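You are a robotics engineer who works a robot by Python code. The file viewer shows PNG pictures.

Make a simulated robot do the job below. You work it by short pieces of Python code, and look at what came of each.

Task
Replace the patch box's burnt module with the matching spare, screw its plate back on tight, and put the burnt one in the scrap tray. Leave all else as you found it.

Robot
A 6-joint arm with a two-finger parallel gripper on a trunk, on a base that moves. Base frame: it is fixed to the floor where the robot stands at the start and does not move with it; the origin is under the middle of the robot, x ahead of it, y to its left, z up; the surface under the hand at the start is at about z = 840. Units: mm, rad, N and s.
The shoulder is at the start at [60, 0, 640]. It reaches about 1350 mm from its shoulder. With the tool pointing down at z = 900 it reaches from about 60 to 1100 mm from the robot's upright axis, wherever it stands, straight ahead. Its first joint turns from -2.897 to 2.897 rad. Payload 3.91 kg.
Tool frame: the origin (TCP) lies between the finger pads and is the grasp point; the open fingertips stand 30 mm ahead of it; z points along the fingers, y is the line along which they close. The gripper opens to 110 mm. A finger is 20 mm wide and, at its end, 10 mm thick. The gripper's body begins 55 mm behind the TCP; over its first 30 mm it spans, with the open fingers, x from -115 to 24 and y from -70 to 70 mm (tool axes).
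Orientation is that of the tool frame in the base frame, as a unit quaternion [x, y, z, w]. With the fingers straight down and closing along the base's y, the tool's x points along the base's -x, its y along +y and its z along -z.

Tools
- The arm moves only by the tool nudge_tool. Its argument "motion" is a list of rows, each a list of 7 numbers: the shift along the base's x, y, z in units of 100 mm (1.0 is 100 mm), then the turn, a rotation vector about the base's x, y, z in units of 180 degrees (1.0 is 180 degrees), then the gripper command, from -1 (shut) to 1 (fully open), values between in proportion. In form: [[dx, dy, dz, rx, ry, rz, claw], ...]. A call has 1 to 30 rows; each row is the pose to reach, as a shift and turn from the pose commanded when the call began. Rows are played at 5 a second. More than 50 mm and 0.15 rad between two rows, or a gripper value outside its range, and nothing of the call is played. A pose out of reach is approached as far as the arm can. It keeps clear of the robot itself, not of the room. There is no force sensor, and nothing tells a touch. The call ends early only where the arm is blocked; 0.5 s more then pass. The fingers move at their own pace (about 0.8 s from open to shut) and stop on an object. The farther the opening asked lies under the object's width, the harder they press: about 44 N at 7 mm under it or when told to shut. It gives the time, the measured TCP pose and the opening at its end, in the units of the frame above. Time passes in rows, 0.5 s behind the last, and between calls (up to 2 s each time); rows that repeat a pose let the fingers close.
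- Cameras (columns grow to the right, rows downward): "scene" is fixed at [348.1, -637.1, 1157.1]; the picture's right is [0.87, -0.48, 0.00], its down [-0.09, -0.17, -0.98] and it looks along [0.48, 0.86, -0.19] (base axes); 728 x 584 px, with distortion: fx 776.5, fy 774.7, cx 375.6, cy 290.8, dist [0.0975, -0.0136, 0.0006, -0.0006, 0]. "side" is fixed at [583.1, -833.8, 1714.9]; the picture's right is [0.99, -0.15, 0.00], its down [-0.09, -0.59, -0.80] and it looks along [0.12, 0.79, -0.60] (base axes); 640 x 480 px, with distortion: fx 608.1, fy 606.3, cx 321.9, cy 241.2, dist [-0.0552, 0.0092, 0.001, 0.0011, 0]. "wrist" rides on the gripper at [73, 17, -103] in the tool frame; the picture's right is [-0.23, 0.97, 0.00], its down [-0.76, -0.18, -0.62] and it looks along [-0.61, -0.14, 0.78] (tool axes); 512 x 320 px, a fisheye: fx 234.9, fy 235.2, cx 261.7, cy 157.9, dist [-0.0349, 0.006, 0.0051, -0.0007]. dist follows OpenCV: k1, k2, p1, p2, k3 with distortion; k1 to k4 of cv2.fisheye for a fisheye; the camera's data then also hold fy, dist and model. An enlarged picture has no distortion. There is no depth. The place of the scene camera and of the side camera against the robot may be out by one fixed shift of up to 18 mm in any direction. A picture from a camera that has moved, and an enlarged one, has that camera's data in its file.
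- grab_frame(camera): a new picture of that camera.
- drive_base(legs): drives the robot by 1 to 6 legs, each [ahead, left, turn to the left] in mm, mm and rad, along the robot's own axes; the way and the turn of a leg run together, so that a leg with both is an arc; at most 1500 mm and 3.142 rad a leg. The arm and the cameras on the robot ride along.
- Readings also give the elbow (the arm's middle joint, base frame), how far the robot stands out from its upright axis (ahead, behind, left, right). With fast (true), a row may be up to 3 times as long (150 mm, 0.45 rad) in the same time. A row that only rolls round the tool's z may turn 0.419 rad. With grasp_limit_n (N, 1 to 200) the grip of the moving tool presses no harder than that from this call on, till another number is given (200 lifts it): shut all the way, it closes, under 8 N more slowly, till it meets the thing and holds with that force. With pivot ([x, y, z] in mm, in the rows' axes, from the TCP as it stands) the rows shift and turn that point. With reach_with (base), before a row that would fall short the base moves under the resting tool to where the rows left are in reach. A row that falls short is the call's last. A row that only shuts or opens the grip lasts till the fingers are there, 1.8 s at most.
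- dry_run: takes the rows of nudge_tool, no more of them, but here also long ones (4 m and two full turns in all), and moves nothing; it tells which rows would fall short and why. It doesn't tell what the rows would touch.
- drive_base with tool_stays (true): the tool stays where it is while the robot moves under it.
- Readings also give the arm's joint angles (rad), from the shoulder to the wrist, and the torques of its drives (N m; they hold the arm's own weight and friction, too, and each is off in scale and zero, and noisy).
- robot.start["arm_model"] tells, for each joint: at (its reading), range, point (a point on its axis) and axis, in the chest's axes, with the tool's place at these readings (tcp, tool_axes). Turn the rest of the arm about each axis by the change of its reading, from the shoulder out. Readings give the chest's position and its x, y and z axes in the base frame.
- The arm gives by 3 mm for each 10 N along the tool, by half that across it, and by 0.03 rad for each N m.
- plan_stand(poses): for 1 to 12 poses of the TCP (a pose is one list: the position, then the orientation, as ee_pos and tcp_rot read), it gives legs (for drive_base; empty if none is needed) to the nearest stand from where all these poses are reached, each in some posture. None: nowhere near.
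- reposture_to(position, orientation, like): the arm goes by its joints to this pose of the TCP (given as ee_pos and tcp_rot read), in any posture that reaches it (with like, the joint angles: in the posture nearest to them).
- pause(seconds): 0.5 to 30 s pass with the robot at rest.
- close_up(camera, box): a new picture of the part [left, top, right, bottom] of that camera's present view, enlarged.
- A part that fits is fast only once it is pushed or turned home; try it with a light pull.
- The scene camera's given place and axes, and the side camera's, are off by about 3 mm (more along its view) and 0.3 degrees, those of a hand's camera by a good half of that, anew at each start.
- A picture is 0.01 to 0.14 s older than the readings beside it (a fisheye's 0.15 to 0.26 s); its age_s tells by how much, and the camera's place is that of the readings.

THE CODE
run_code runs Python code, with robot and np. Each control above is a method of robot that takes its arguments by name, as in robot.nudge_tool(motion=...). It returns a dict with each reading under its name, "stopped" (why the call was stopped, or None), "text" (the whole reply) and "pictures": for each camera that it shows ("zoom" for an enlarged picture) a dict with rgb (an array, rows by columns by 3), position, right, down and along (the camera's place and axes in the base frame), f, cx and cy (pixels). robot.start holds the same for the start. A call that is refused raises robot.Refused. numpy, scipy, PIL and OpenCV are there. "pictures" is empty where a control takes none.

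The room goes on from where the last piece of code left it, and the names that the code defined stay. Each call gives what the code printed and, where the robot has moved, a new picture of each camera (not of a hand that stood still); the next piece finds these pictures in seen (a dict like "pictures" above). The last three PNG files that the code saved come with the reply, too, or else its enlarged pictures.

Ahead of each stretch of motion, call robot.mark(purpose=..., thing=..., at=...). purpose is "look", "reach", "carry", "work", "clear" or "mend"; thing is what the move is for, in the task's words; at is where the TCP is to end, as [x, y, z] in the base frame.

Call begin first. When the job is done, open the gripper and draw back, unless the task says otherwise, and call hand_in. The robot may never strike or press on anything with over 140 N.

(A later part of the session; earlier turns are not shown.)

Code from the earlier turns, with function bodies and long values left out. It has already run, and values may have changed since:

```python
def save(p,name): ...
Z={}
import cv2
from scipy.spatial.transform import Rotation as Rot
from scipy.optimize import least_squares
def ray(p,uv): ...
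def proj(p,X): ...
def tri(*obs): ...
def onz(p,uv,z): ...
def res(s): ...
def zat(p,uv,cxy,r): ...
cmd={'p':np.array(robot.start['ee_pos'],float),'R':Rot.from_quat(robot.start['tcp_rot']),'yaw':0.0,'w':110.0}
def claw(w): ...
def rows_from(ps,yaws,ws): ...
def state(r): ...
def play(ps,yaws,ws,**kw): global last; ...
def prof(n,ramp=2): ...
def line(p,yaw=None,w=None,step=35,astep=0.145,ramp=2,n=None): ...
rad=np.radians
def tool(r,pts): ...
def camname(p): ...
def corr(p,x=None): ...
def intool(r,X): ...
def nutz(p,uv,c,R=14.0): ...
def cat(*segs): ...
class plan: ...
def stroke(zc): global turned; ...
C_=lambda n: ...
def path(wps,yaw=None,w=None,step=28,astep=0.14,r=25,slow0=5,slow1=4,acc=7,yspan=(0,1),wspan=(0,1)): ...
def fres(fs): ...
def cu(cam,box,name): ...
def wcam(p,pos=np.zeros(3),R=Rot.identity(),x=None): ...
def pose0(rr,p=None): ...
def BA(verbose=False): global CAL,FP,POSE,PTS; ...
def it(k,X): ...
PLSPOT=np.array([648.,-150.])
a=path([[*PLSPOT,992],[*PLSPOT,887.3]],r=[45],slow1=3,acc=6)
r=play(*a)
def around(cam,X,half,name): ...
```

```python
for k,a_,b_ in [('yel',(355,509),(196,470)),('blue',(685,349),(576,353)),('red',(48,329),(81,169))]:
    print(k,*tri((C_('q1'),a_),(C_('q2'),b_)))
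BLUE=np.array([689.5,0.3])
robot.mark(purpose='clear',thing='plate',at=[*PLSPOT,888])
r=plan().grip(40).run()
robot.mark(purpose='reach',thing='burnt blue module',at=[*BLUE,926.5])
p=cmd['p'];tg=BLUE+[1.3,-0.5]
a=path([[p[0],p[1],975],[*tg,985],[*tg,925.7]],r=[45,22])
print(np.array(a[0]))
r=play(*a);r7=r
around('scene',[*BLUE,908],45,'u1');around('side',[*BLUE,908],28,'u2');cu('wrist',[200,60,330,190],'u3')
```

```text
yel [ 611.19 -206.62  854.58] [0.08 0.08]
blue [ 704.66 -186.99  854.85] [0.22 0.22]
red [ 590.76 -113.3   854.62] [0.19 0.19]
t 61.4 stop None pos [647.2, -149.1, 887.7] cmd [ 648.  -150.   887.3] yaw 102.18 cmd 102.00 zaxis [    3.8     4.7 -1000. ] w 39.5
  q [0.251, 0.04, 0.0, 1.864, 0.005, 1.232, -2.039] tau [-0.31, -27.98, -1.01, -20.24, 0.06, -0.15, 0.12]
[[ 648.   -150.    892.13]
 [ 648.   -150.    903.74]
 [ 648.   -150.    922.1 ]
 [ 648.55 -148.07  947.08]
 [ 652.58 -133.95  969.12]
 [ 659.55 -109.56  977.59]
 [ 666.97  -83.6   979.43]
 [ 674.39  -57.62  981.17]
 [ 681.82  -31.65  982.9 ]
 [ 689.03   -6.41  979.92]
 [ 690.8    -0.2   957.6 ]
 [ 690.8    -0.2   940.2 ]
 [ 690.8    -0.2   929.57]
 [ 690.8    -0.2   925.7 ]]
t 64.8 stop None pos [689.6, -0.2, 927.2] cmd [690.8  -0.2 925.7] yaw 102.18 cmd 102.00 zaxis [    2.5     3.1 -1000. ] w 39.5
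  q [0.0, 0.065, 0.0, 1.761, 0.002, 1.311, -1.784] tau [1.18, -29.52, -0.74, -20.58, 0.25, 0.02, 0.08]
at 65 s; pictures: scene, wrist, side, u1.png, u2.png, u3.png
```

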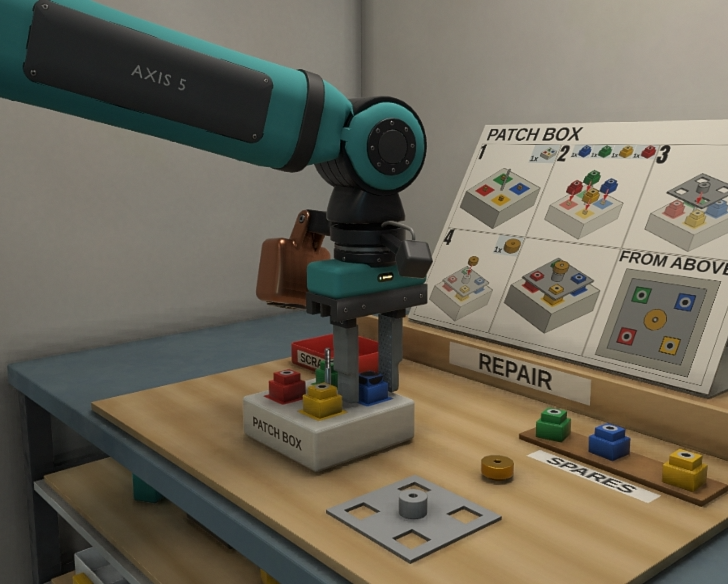

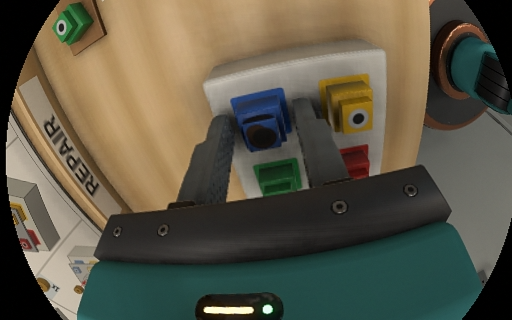

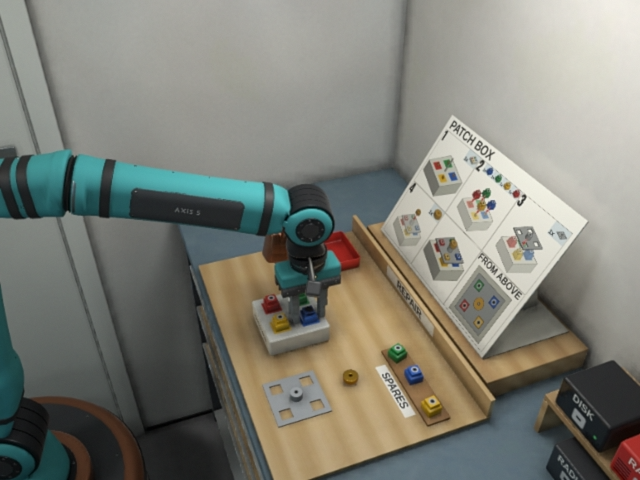

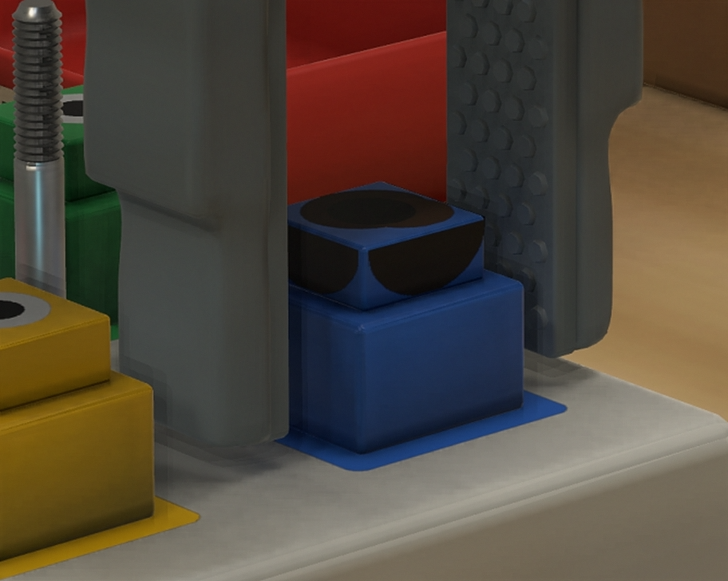

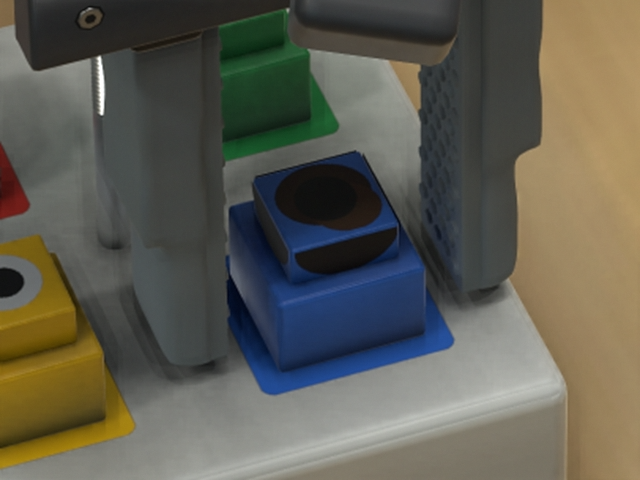

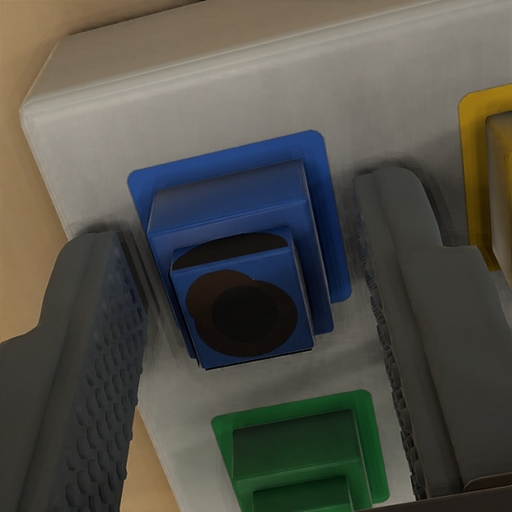

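```python
r=plan().grip(0).run();r8=r
cu('wrist',[200,60,330,190],'u4');around('scene',[*BLUE,908],45,'u5');around('side',[*BLUE,908],28,'u6')
robot.mark(purpose='work',thing='burnt blue module (pull out)',at=[*BLUE,941])
a=path([cmd['p']+[0,0,14]],step=4,slow0=2,acc=1,slow1=4)
r=play(*a);r9=r
cu('scene',[230,320,430,480],'m5');around('scene',[*BLUE,908],45,'u7');cu('wrist',[200,60,330,190],'u8')
```

```text
t 65.4 stop None pos [689.6, -0.3, 927.1] cmd [690.8  -0.2 925.7] yaw 102.34 cmd 102.00 zaxis [    2.5     3.1 -1000. ] w 25.2
  q [0.0, 0.065, 0.0, 1.761, 0.002, 1.311, -1.784] tau [-1.24, -28.52, -1.01, -20.36, 0.17, 0.04, 0.11]
t 66.9 stop None pos [689.4, -0.3, 940.9] cmd [690.8  -0.2 939.7] yaw 102.34 cmd 102.00 zaxis [    2.5     3.1 -1000. ] w 25.2
  q [0.002, 0.061, 0.0, 1.74, 0.002, 1.335, -1.785] tau [1.44, -28.04, -0.29, -20.68, 0.13, -0.04, 0.13]
at 67 s; pictures: scene, wrist, side, m5.png, u7.png, u8.png
```

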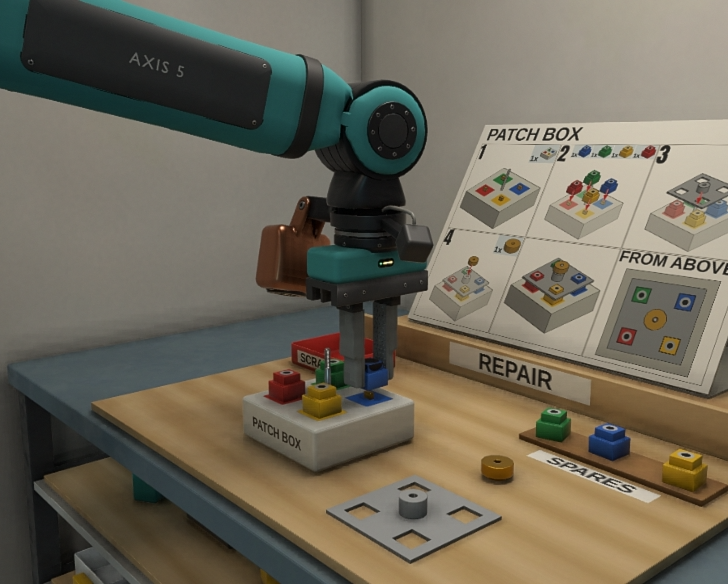

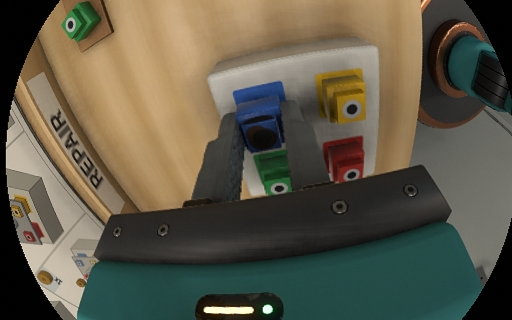

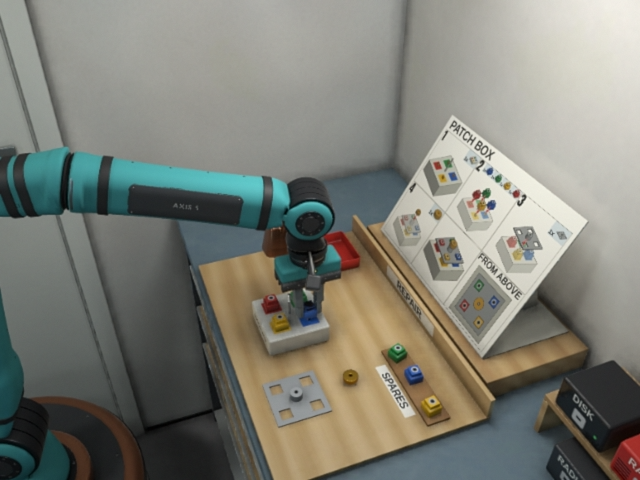

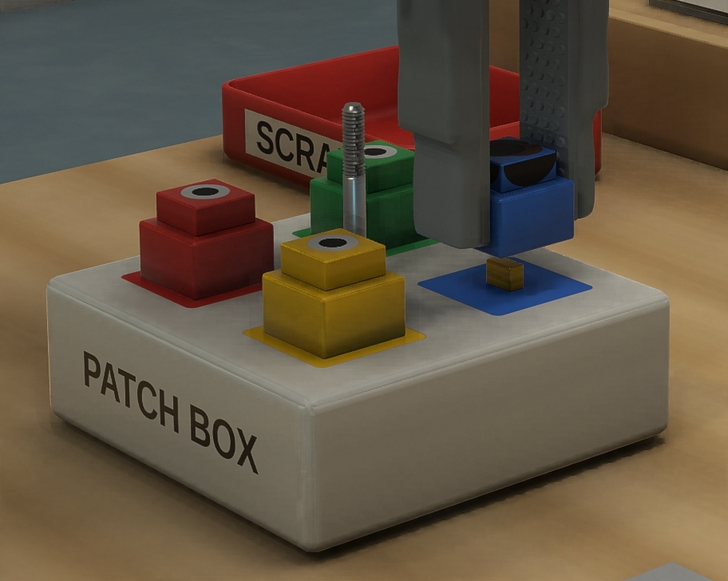

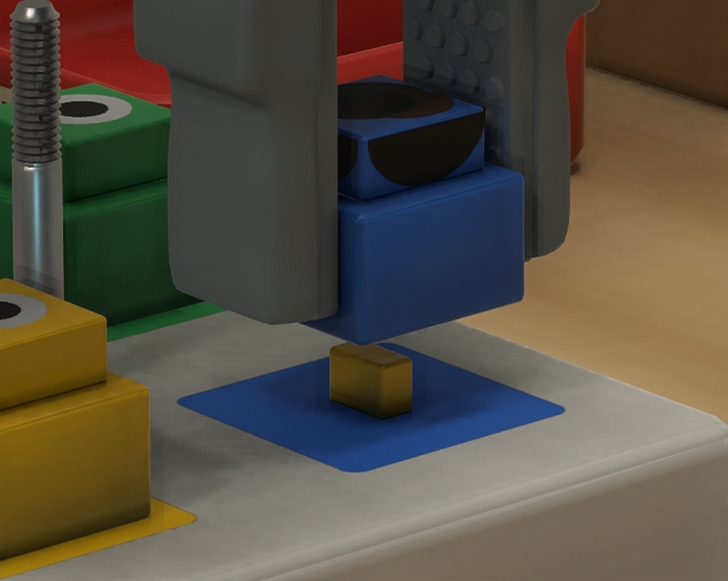

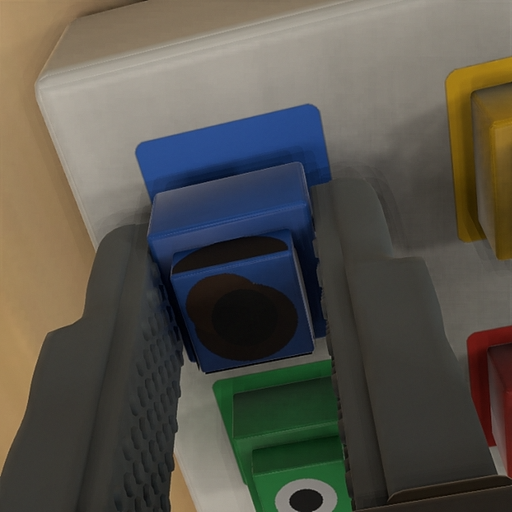

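```python
cu('scene',[458,160,548,232],'i1');cu('scene',[540,163,630,235],'i2');cu('side',[418,148,472,198],'i3')
```

```text
at 67 s; pictures: i1.png, i2.png, i3.png
```

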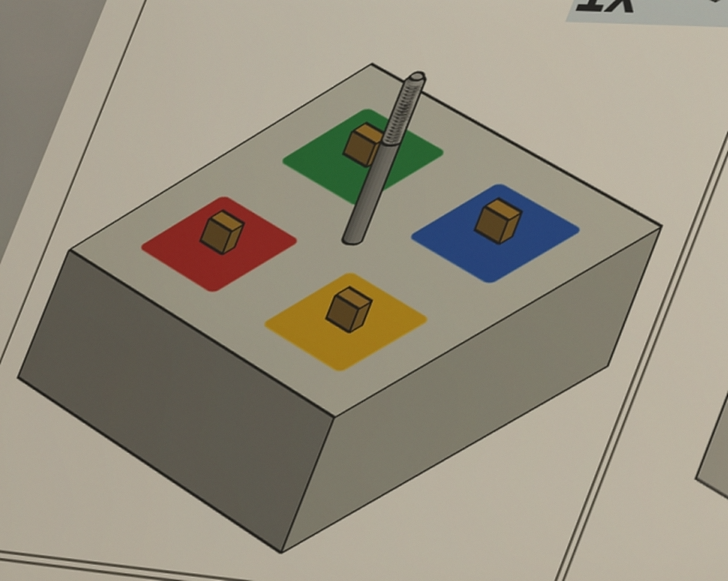

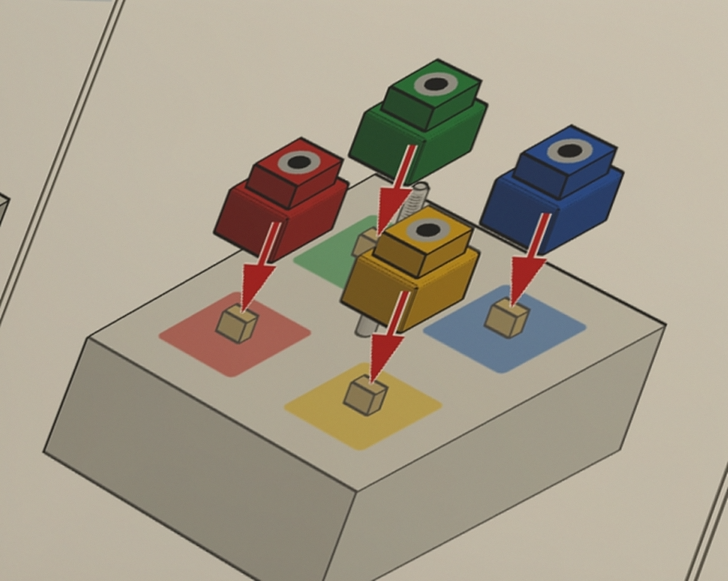

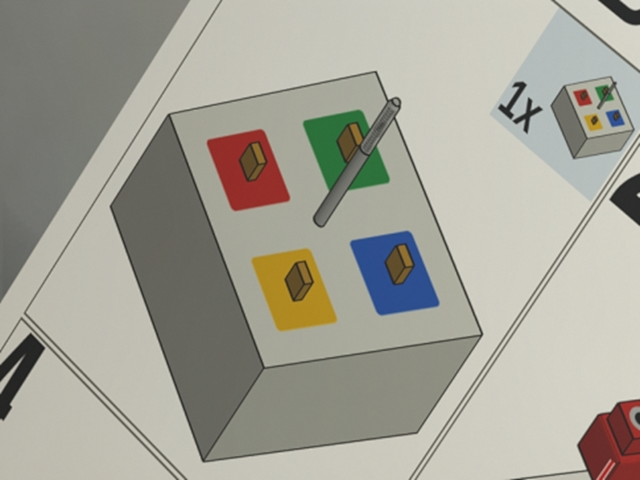

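```python
cu('scene',[580,417,640,465],'s1');cu('side',[394,360,434,390],'s2');around('scene',[*BLUE,897],25,'pg1')
```

```text
at 67 s; pictures: s1.png, s2.png, pg1.png
```

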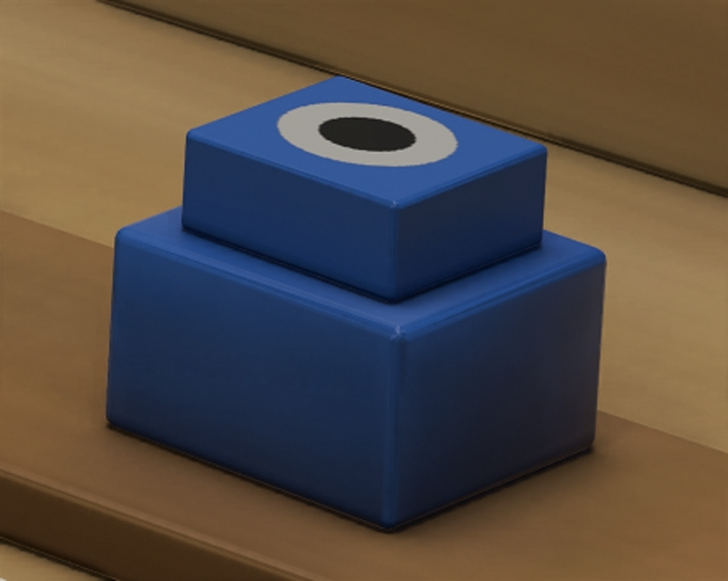

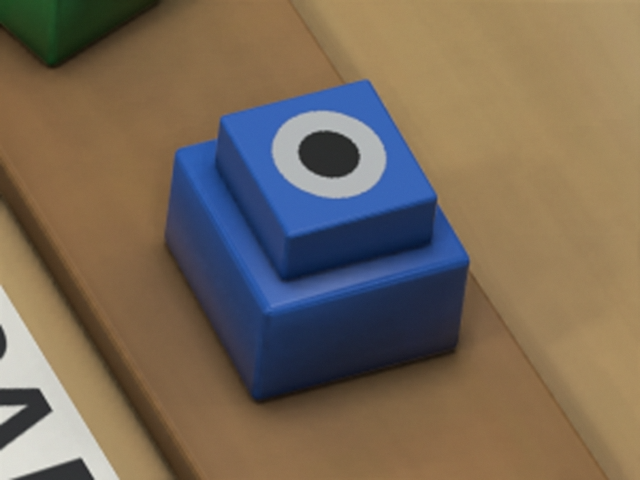

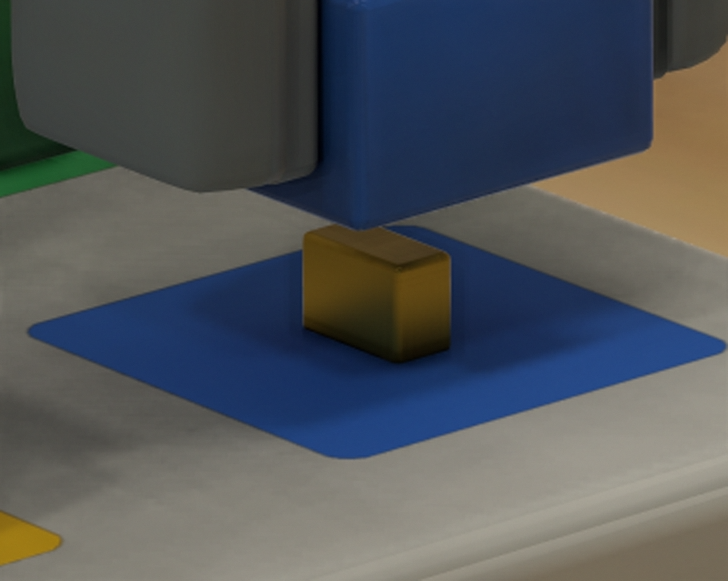

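```python
def modpt(par,lev,sx,sy):
    x,y,z,yaw,a,b,c,d,h1,h2=par
    hx,hy,hz={'bot':(a/2,b/2,0),'sh':(a/2,b/2,h1),'in':(c/2,d/2,h1),'top':(c/2,d/2,h2),'c':(0,0,h2)}[lev]
    return np.array([x,y,z])+Rot.from_euler('z',yaw,degrees=True).apply([sx*hx,sy*hy,hz])
def fitmod(obs,par0,free,cams=None):
    par0=np.array(par0,float)
    def f(v):
        par=par0.copy();par[free]=v;o=[]
        for n,lev,sx,sy,uv in obs:
            p=C_(n) if cams is None else cams(n);X=modpt(par,lev,sx,sy);o+=list((proj(p,X)-uv)*((X-p['position'])@p['along'])/p['f']*(3 if lev=='c' else 1))
        return np.array(o)
    s=least_squares(f,par0[free]);par=par0.copy();par[free]=s.x
    print('fit',par,'rms %.2f'%np.sqrt(np.mean(s.fun**2)));return par
sp=[('s1','top',-1,1,(186,131)),('s1','top',-1,-1,(395,205)),('s1','top',1,-1,(548,146)),('s1','top',1,1,(340,75)),('s1','c',0,0,(367,133)),
('s1','sh',-1,1,(116,232)),('s1','sh',-1,-1,(399,333)),('s1','sh',1,-1,(607,253)),('s1','bot',-1,1,(106,424)),('s1','bot',-1,-1,(389,533)),('s1','bot',1,-1,(594,447)),('s1','in',-1,-1,(394,303)),
('s2','top',-1,1,(220,118)),('s2','top',-1,-1,(288,236)),('s2','top',1,-1,(437,198)),('s2','top',1,1,(367,80)),('s2','c',0,0,(329,154)),
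('s2','sh',-1,1,(176,151)),('s2','sh',-1,-1,(267,311)),('s2','sh',1,-1,(469,260)),('s2','bot',-1,1,(165,243)),('s2','bot',-1,-1,(256,402)),('s2','bot',1,-1,(457,350))]
SP=fitmod(sp,[860,-141,857,20,26,26,19,19,16,25],list(range(10)))
bu=[('u1','top',-1,-1,(361,250)),('u1','top',1,-1,(484,216)),('u1','top',1,1,(380,181)),('u1','sh',-1,-1,(359,323)),('u1','sh',1,-1,(524,281)),('u1','bot',-1,-1,(360,455)),('u1','bot',1,-1,(523,406)),
('u2','top',-1,1,(254,179)),('u2','top',-1,-1,(294,252)),('u2','top',1,-1,(399,226)),('u2','top',1,1,(359,152)),('u2','sh',-1,1,(229,207)),('u2','sh',-1,-1,(281,302)),('u2','sh',1,-1,(425,267)),('u2','bot',-1,-1,(280,371)),('u2','bot',1,-1,(424,335))]
BU=fitmod(bu,[689.5,0,893,12,26,26,19,19,16,25],list(range(10)))
for uv in [(303,328),(399,363),(450,348)]: print('peg foot',onz(C_('pg1'),uv,BU[2]))
for a_,b_ in [((601,100),(351,267)),((410,45),(234,104))]: print('tray',tri((C_('z1'),a_),(C_('t2'),b_))[0])
print(onz(C_('t2'),(118,326),882),onz(C_('z1'),(222,82),882))
```

```text
fit [ 859.66 -141.85  857.41    9.39   25.41   25.16   18.6    18.53   15.71   24.13] rms 0.19
fit [689.89   0.25 894.21  12.16  25.34  24.77  18.52  18.73  15.71  23.4 ] rms 0.17
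peg foot [685.89   3.84 894.21]
peg foot [688.19  -5.27 894.21]
peg foot [692.51  -4.32 894.21]
tray [828.56 190.33 879.12]
tray [805.33 291.19 878.5 ]
[743.84 167.43 882.  ] [719.24 265.24 882.  ]
at 67 s; pictures: none, as the robot has not moved
```

```python
TRAY=np.array([773.,229.])
robot.mark(purpose='carry',thing='burnt blue module to the scrap tray',at=[*TRAY,888])
p=cmd['p']
a=path([[p[0],p[1],975],[*TRAY,965],[*TRAY,887.5]],r=[22,40],step=32)
print(np.array(a[0]),robot.dry_run(motion=rows_from(*a))['text'])
r=play(*a);r10=r
around('side',[*TRAY,870],45,'t3');cu('wrist',[170,40,350,200],'t4');around('scene',[*BLUE,897],25,'pg1')
```

```text
[[690.8   -0.2  944.55]
 [690.84  -0.08 956.17]
 [693.73   7.97 971.58]
 [702.1   31.3  973.63]
 [712.56  60.47 972.35]
 [723.02  89.64 971.08]
 [733.48 118.81 969.81]
 [743.94 147.98 968.54]
 [754.4  177.14 967.26]
 [764.78 206.08 964.05]
 [772.05 226.34 943.41]
 [773.   229.   919.48]
 [773.   229.   902.04]
 [773.   229.   891.38]
 [773.   229.   887.5 ]] every row is in reach
t 70.3 stop None pos [771.1, 230.8, 889.1] cmd [773.  229.  887.5] yaw 102.34 cmd 102.00 zaxis [    2.5     3.1 -1000. ] w 25.2
  q [-0.312, 0.271, 0.0, 1.569, 0.0, 1.297, -1.47] tau [-0.15, -38.61, -1.05, -20.19, 0.21, -0.06, 0.02]
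at 70 s; pictures: scene, wrist, side, t3.png, t4.png, pg1.png
```

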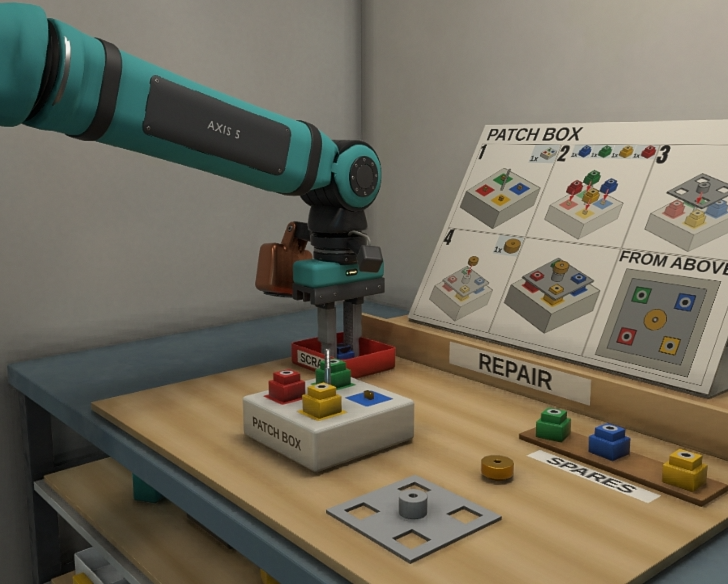

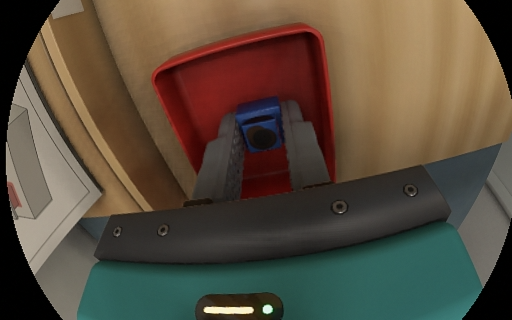

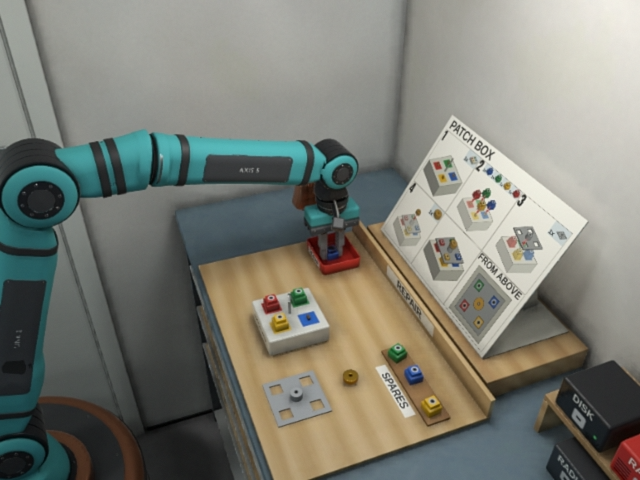

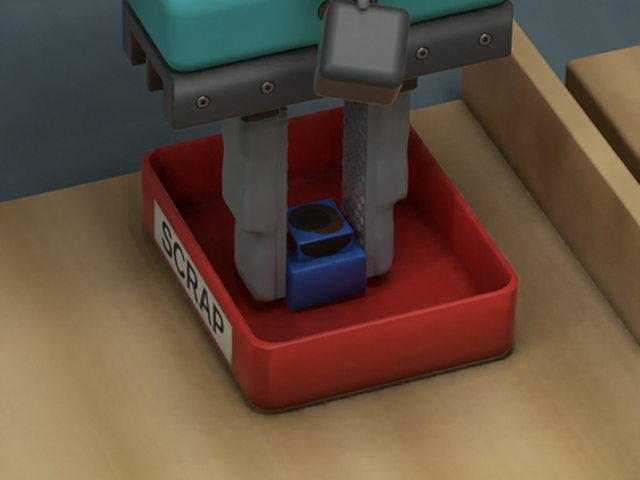

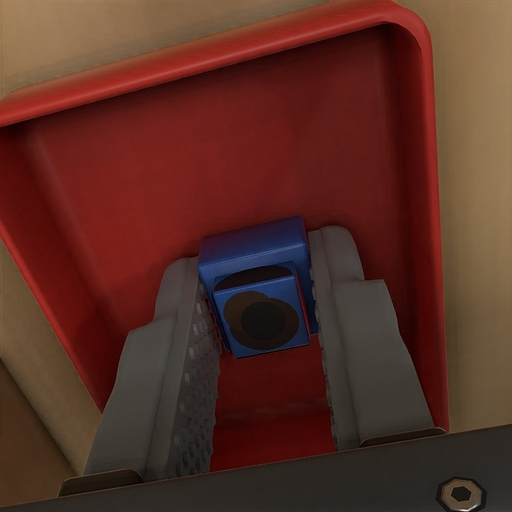

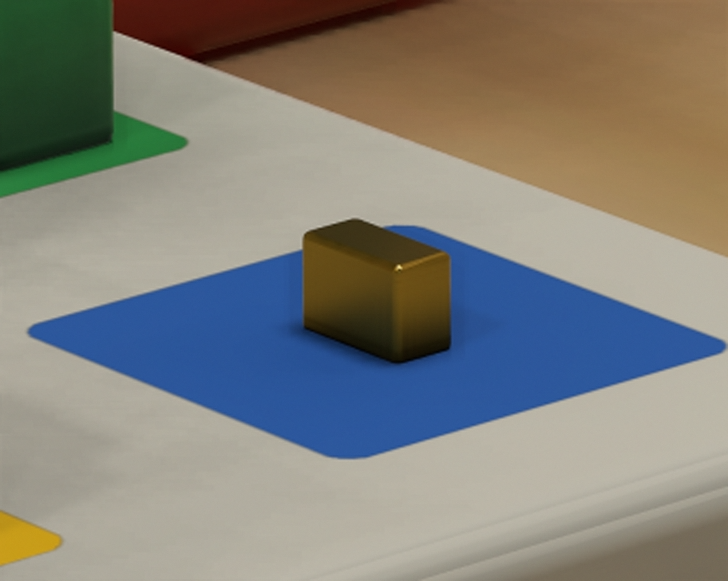

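```python
around('side',[*BLUE,897],20,'pg2');cu('scene',[255,335,415,463],'bx1');cu('side',[248,275,338,343],'bx2')
robot.mark(purpose='clear',thing='burnt blue module',at=[*TRAY,888])
r=plan().grip(40).run()
robot.mark(purpose='reach',thing='blue spare module',at=[SP[0],SP[1],890.4])
p=cmd['p'];tg=SP[:2]+[1.2,-0.5]
a=path([[p[0],p[1],955],[*tg,955],[*tg,889.5]],yaw=rad(99.3),r=[28,30],step=36,yspan=(0.2,0.8))
print(np.array(a[0]),robot.dry_run(motion=rows_from(*a))['text'])
r=play(*a);r11=r
around('scene',[*SP[:2],872],50,'v1');around('side',[*SP[:2],872],28,'v2');cu('wrist',[200,60,330,190],'v3')
```

```text
t 71.4 stop None pos [771.8, 230.8, 887.3] cmd [773.  229.  887.5] yaw 102.34 cmd 102.00 zaxis [    1.3     1.6 -1000. ] w 40.1
  q [-0.312, 0.272, 0.0, 1.569, 0.0, 1.295, -1.47] tau [1.12, -41.04, -0.95, -19.34, 0.0, 0.01, 0.12]
[[ 773.    229.    892.34]
 [ 773.    229.    903.96]
 [ 773.    229.    922.35]
 [ 774.28  223.59  946.34]
 [ 781.07  194.91  955.  ]
 [ 789.09  161.    955.  ]
 [ 797.11  127.09  955.  ]
 [ 805.14   93.18  955.  ]
 [ 813.16   59.27  955.  ]
 [ 821.18   25.36  955.  ]
 [ 829.21   -8.55  955.  ]
 [ 837.23  -42.47  955.  ]
 [ 845.25  -76.38  955.  ]
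 [ 853.28 -110.29  955.  ]
 [ 859.68 -137.33  944.65]
 [ 860.86 -142.35  921.44]
 [ 860.86 -142.35  904.02]
 [ 860.86 -142.35  893.37]
 [ 860.86 -142.35  889.5 ]] every row is in reach
t 76.3 stop None pos [860.6, -142.5, 890.4] cmd [ 860.86 -142.35  889.5 ] yaw 99.24 cmd 99.30 zaxis [   -1.8     4.1 -1000. ] w 40.1
  q [0.176, 0.382, 0.0, 1.405, 0.002, 1.351, -1.909] tau [0.12, -47.44, -0.37, -20.14, -0.01, -0.03, 0.16]
at 76 s; pictures: scene, wrist, side, v1.png, v2.png, v3.png
```

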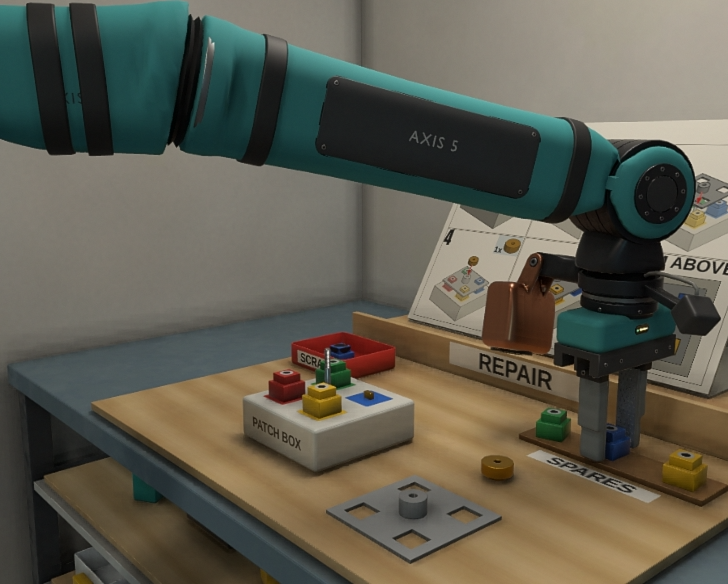

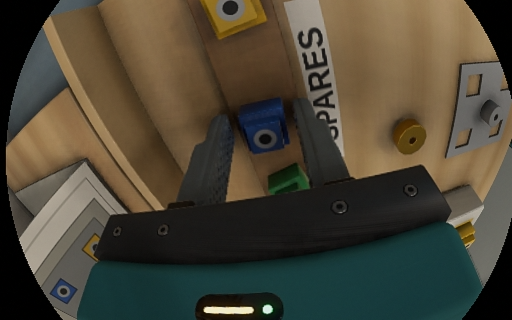

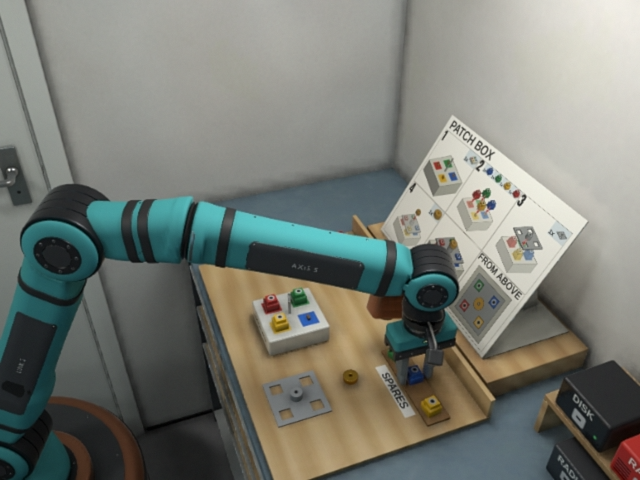

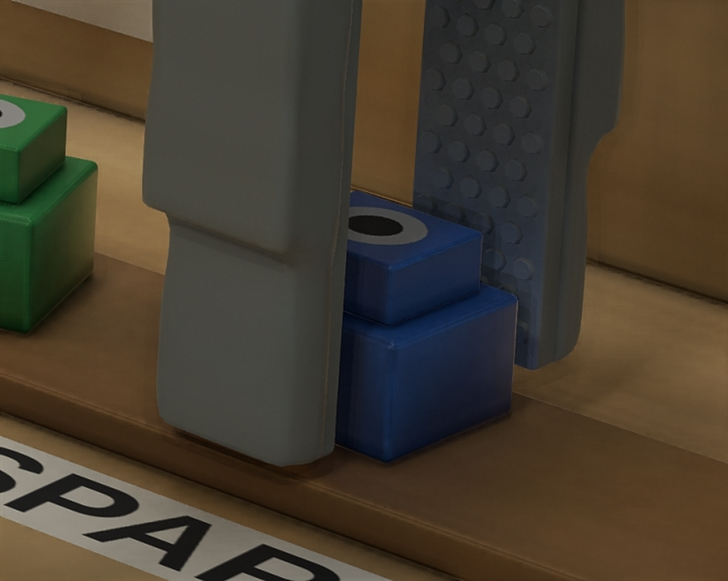

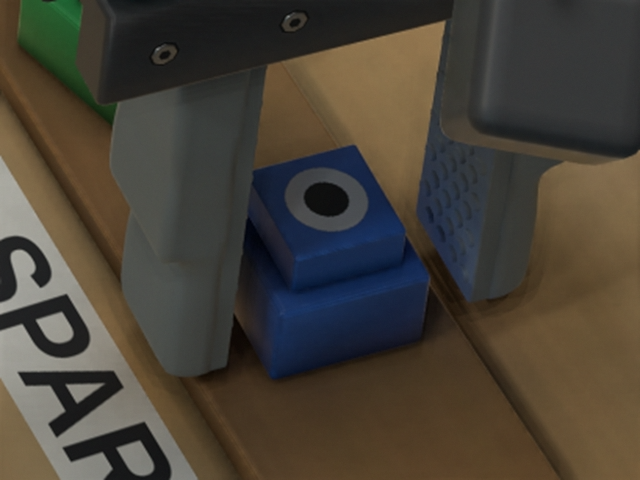

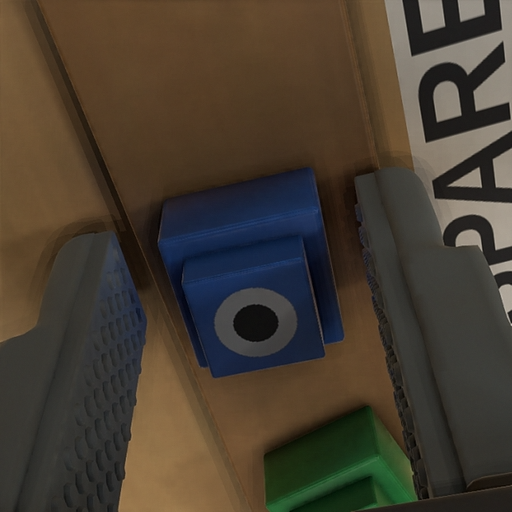

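```python
r=plan().go(cmd['p']+[-1.4,1.0,0],w=34,n=1).grip(0).run()
robot.mark(purpose='carry',thing='blue spare module',at=[*BLUE,939])
p=cmd['p'];tg=np.array([690.5,-0.2])
a=path([[p[0],p[1],965],[*tg,968],[*tg,938]],yaw=rad(101.9),r=[40,20],step=32,yspan=(0.2,0.8))
print(np.array(a[0]))
r=play(*a);r12=r
around('scene',[*BLUE,908],45,'w1');around('side',[*BLUE,908],28,'w2');cu('wrist',[200,60,330,190],'w3')
```

```text
t 77.2 stop None pos [859.3, -139.8, 890.5] cmd [ 859.46 -141.35  889.5 ] yaw 99.24 cmd 99.30 zaxis [   -1.8     4.1 -1000. ] w 25.3
  q [0.175, 0.379, 0.0, 1.41, 0.003, 1.351, -1.908] tau [0.53, -46.57, -0.51, -19.85, 0.13, -0.14, 0.23]
[[ 859.46 -141.35  894.36]
 [ 859.46 -141.35  906.02]
 [ 859.46 -141.35  924.48]
 [ 855.38 -137.94  948.88]
 [ 835.87 -121.64  964.76]
 [ 812.05 -101.74  965.84]
 [ 788.19  -81.81  966.27]
 [ 764.33  -61.87  966.69]
 [ 740.47  -41.94  967.11]
 [ 716.61  -22.01  967.54]
 [ 698.12   -6.57  966.1 ]
 [ 690.74   -0.4   952.56]
 [ 690.5    -0.2   941.89]
 [ 690.5    -0.2   938.  ]]
t 80.3 stop None pos [689.0, 0.8, 940.5] cmd [690.5  -0.2 938. ] yaw 101.77 cmd 101.90 zaxis [   -0.3     2.8 -1000. ] w 25.3
  q [0.0, 0.061, 0.0, 1.742, 0.005, 1.337, -1.777] tau [0.17, -28.43, 0.17, -20.28, 0.0, -0.02, 0.13]
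at 80 s; pictures: scene, wrist, side, w1.png, w2.png, w3.png
```

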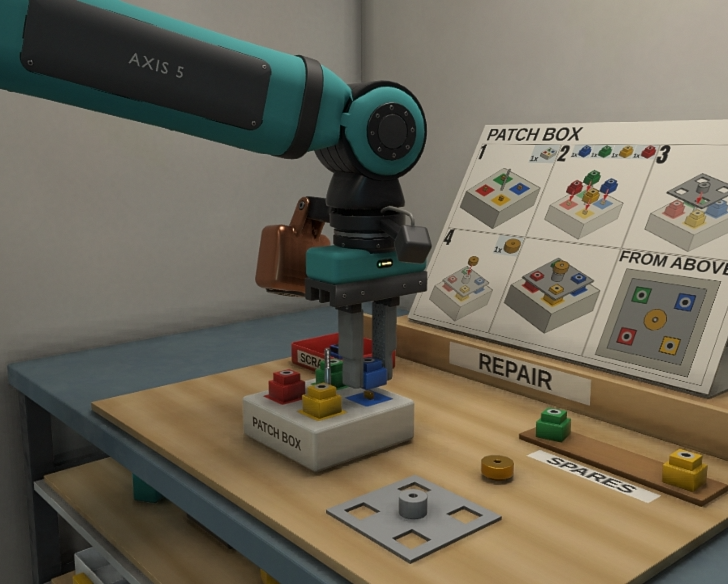

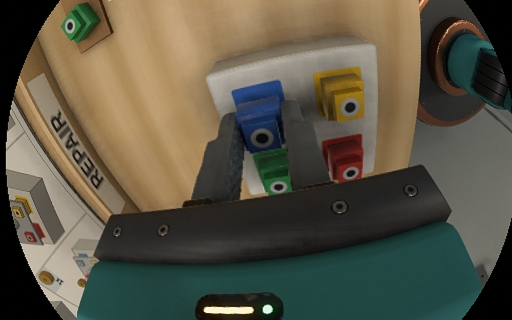

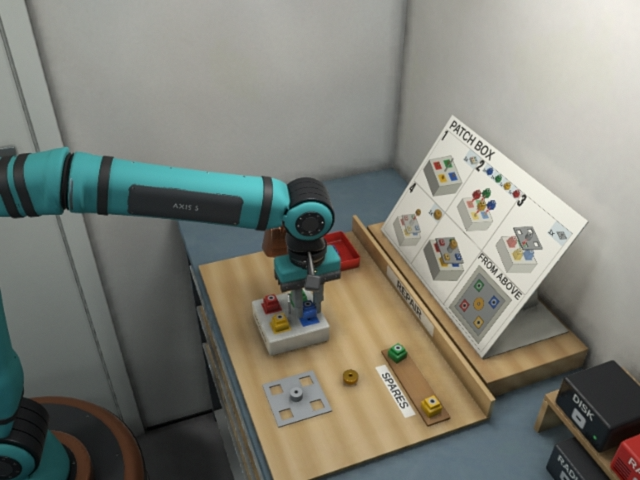

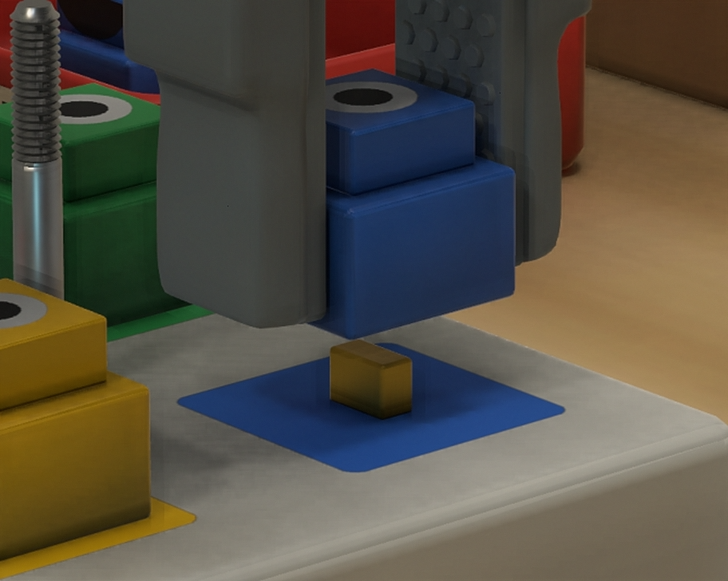

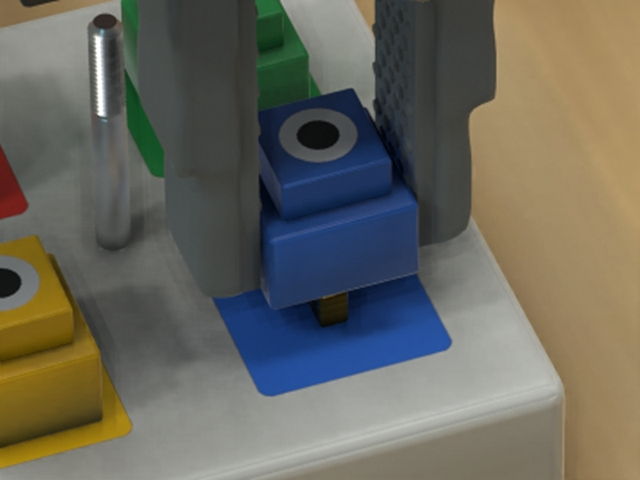

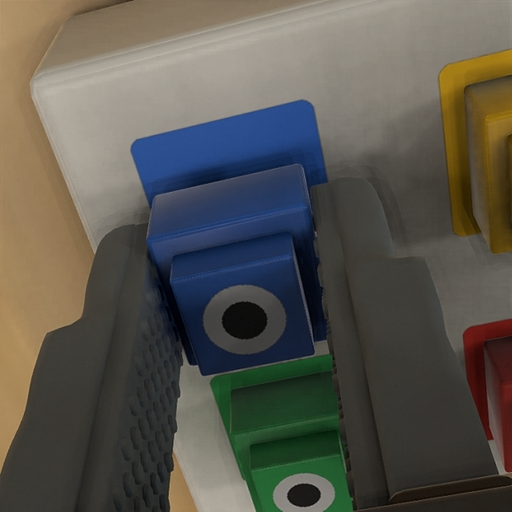

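```python
from scipy.ndimage import map_coordinates, gaussian_filter
def dot(n,uv,rmax):
    """centre of the black dot inside the white ring, by an ellipse fit to its edge"""
    g=gaussian_filter(Z[n]['rgb'].astype(float).mean(2),0.8);c=np.array(uv,float)
    for _ in range(2):
        pts=[]
        for a in np.linspace(0,2*np.pi,72,endpoint=False):
            t=np.arange(0,rmax,0.25);d=np.array([np.cos(a),np.sin(a)]);v=map_coordinates(g,[c[1]+t*d[1],c[0]+t*d[0]],order=1)
            lo=v[:8].mean();hi=v.max();i=np.argmax(v>(lo+hi)/2)
            if i>0 and hi-lo>20: pts.append(c+d*(t[i-1]+0.25*((lo+hi)/2-v[i-1])/(v[i]-v[i-1])))
        e=cv2.fitEllipse(np.array(pts,np.float32));c=np.array(e[0])
    return c
def dotX(*obs): return tri(*[(C_(n),dot(n,uv,rm)) for n,uv,rm in obs])
X,e=dotX(('w1',(363,96),42),('w2',(318,134),32));print('spare top',X,e)
M={}
for k in ['red','yel','grn']:
    obs=[]
    for n,rm in [('bx1',22),('bx2',15)]:
        uv=proj(C_(n),PTS[k]+[-1,0.5,0]);obs.append((n,uv,rm))
    M[k],e=dotX(*obs);print(k,M[k],e)
print('blue expected',M['yel']+M['grn']-M['red'],'yaw',np.degrees(np.arctan2(*(M['grn']-M['red'])[1::-1])),np.degrees(np.arctan2(*(M['red']-M['yel'])[1::-1]))-90)
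spw=[('w1','top',-1,-1,(349,132)),('w1','top',1,-1,(475,102)),('w1','top',1,1,(373,68)),('w1','sh',-1,-1,(350,209)),('w1','sh',1,-1,(515,168)),('w1','bot',-1,-1,(351,340)),('w1','bot',1,-1,(514,294)),('w1','c',0,0,dot('w1',(363,96),42)),
('w2','top',-1,-1,(281,183)),('w2','top',1,-1,(391,158)),('w2','top',1,1,(353,88)),('w2','sh',-1,-1,(269,238)),('w2','sh',1,-1,(418,203)),('w2','bot',-1,-1,(272,309)),('w2','bot',1,-1,(417,273)),('w2','c',0,0,dot('w2',(318,134),32))]
fitmod(spw,np.r_[689,0,908,12,SP[4:]],[0,1,2,3])
save(Z['pg2'],'pg2.png');save(Z['bx1'],'bx1.png');save(Z['bx2'],'bx2.png')
```

```text
spare top [688.8    0.77 932.2 ] [0.04 0.04]
red [622.85  43.04 918.32] [0.01 0.01]
yel [634.63 -11.52 918.32] [0.03 0.03]
grn [677.52  55.27 917.99] [0.19 0.19]
blue expected [689.3    0.72 917.98] yaw 12.610037191603416 12.186585460257419
fit [688.86   0.91 908.02  11.48  25.41  25.16  18.6   18.53  15.71  24.13] rms 0.22
at 80 s; pictures: pg2.png, bx1.png, bx2.png
```

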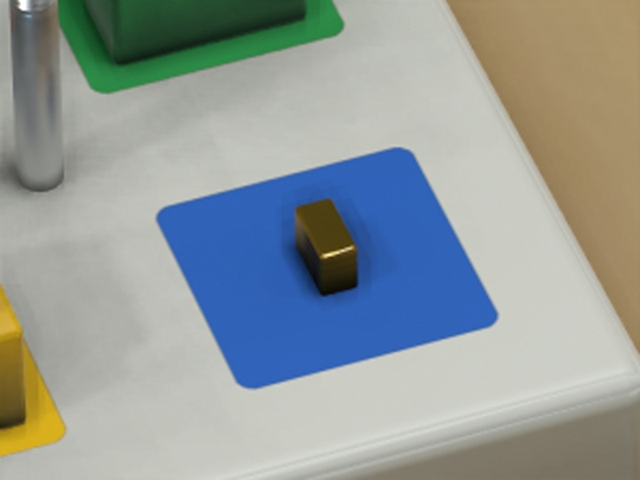

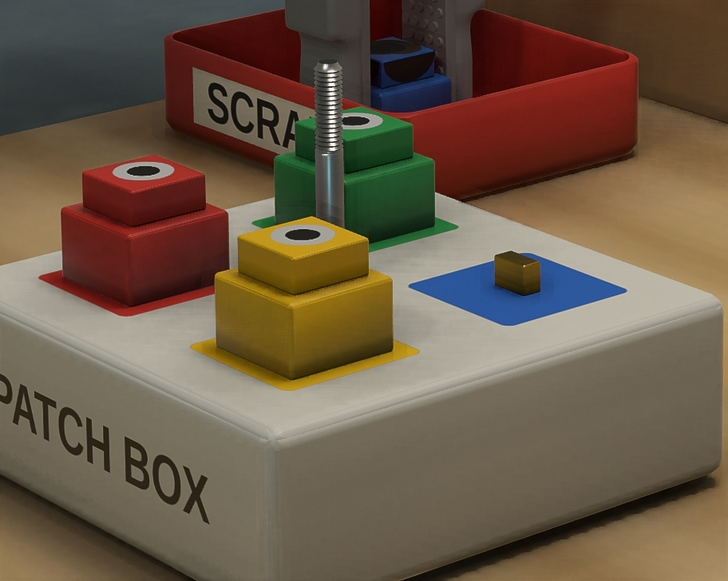

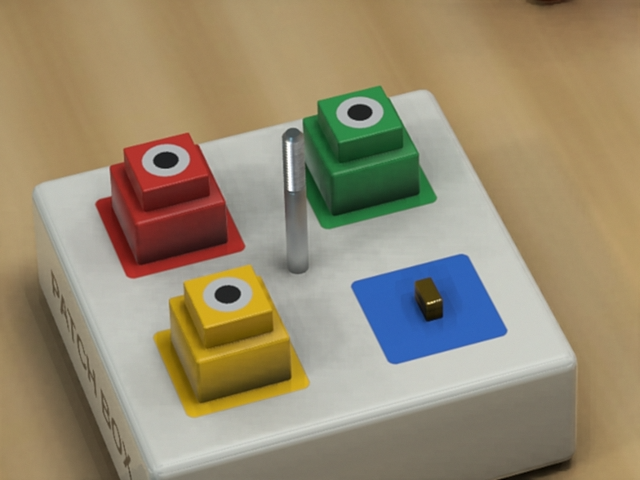

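```python
PEG,e=tri((C_('pg1'),(377.5,243.2)),(C_('pg2'),(325.5,227.3)));print(PEG,e)
d=PEG[:2]-np.array([688.82,0.82]);print(d)
robot.mark(purpose='work',thing='blue spare module (plug in)',at=[*PEG[:2],926.5])
p=cmd['p']+[*d,0]
a=path([p+[0,0,-3],p+[0,0,-13.8]],yaw=rad(102.4),r=[1],step=3,slow0=2,acc=1,slow1=2,yspan=(0,0.25))
r=play(*a);r13=r
around('scene',[*BLUE,908],45,'w1');around('side',[*BLUE,908],28,'w2');cu('wrist',[200,60,330,190],'w3')
```

```text
[689.47   0.11 900.63] [0.03 0.03]
[ 0.65 -0.71]
t 81.8 stop None pos [689.8, 0.9, 932.9] cmd [691.15  -0.91 924.2 ] yaw 102.34 cmd 102.40 zaxis [    1.      4.4 -1000. ] w 25.3
  q [0.0, 0.065, 0.0, 1.752, 0.003, 1.319, -1.785] tau [-0.7, -17.62, -1.3, -12.28, 0.15, 0.12, 0.09]
at 82 s; pictures: scene, wrist, side, w1.png, w2.png, w3.png
```

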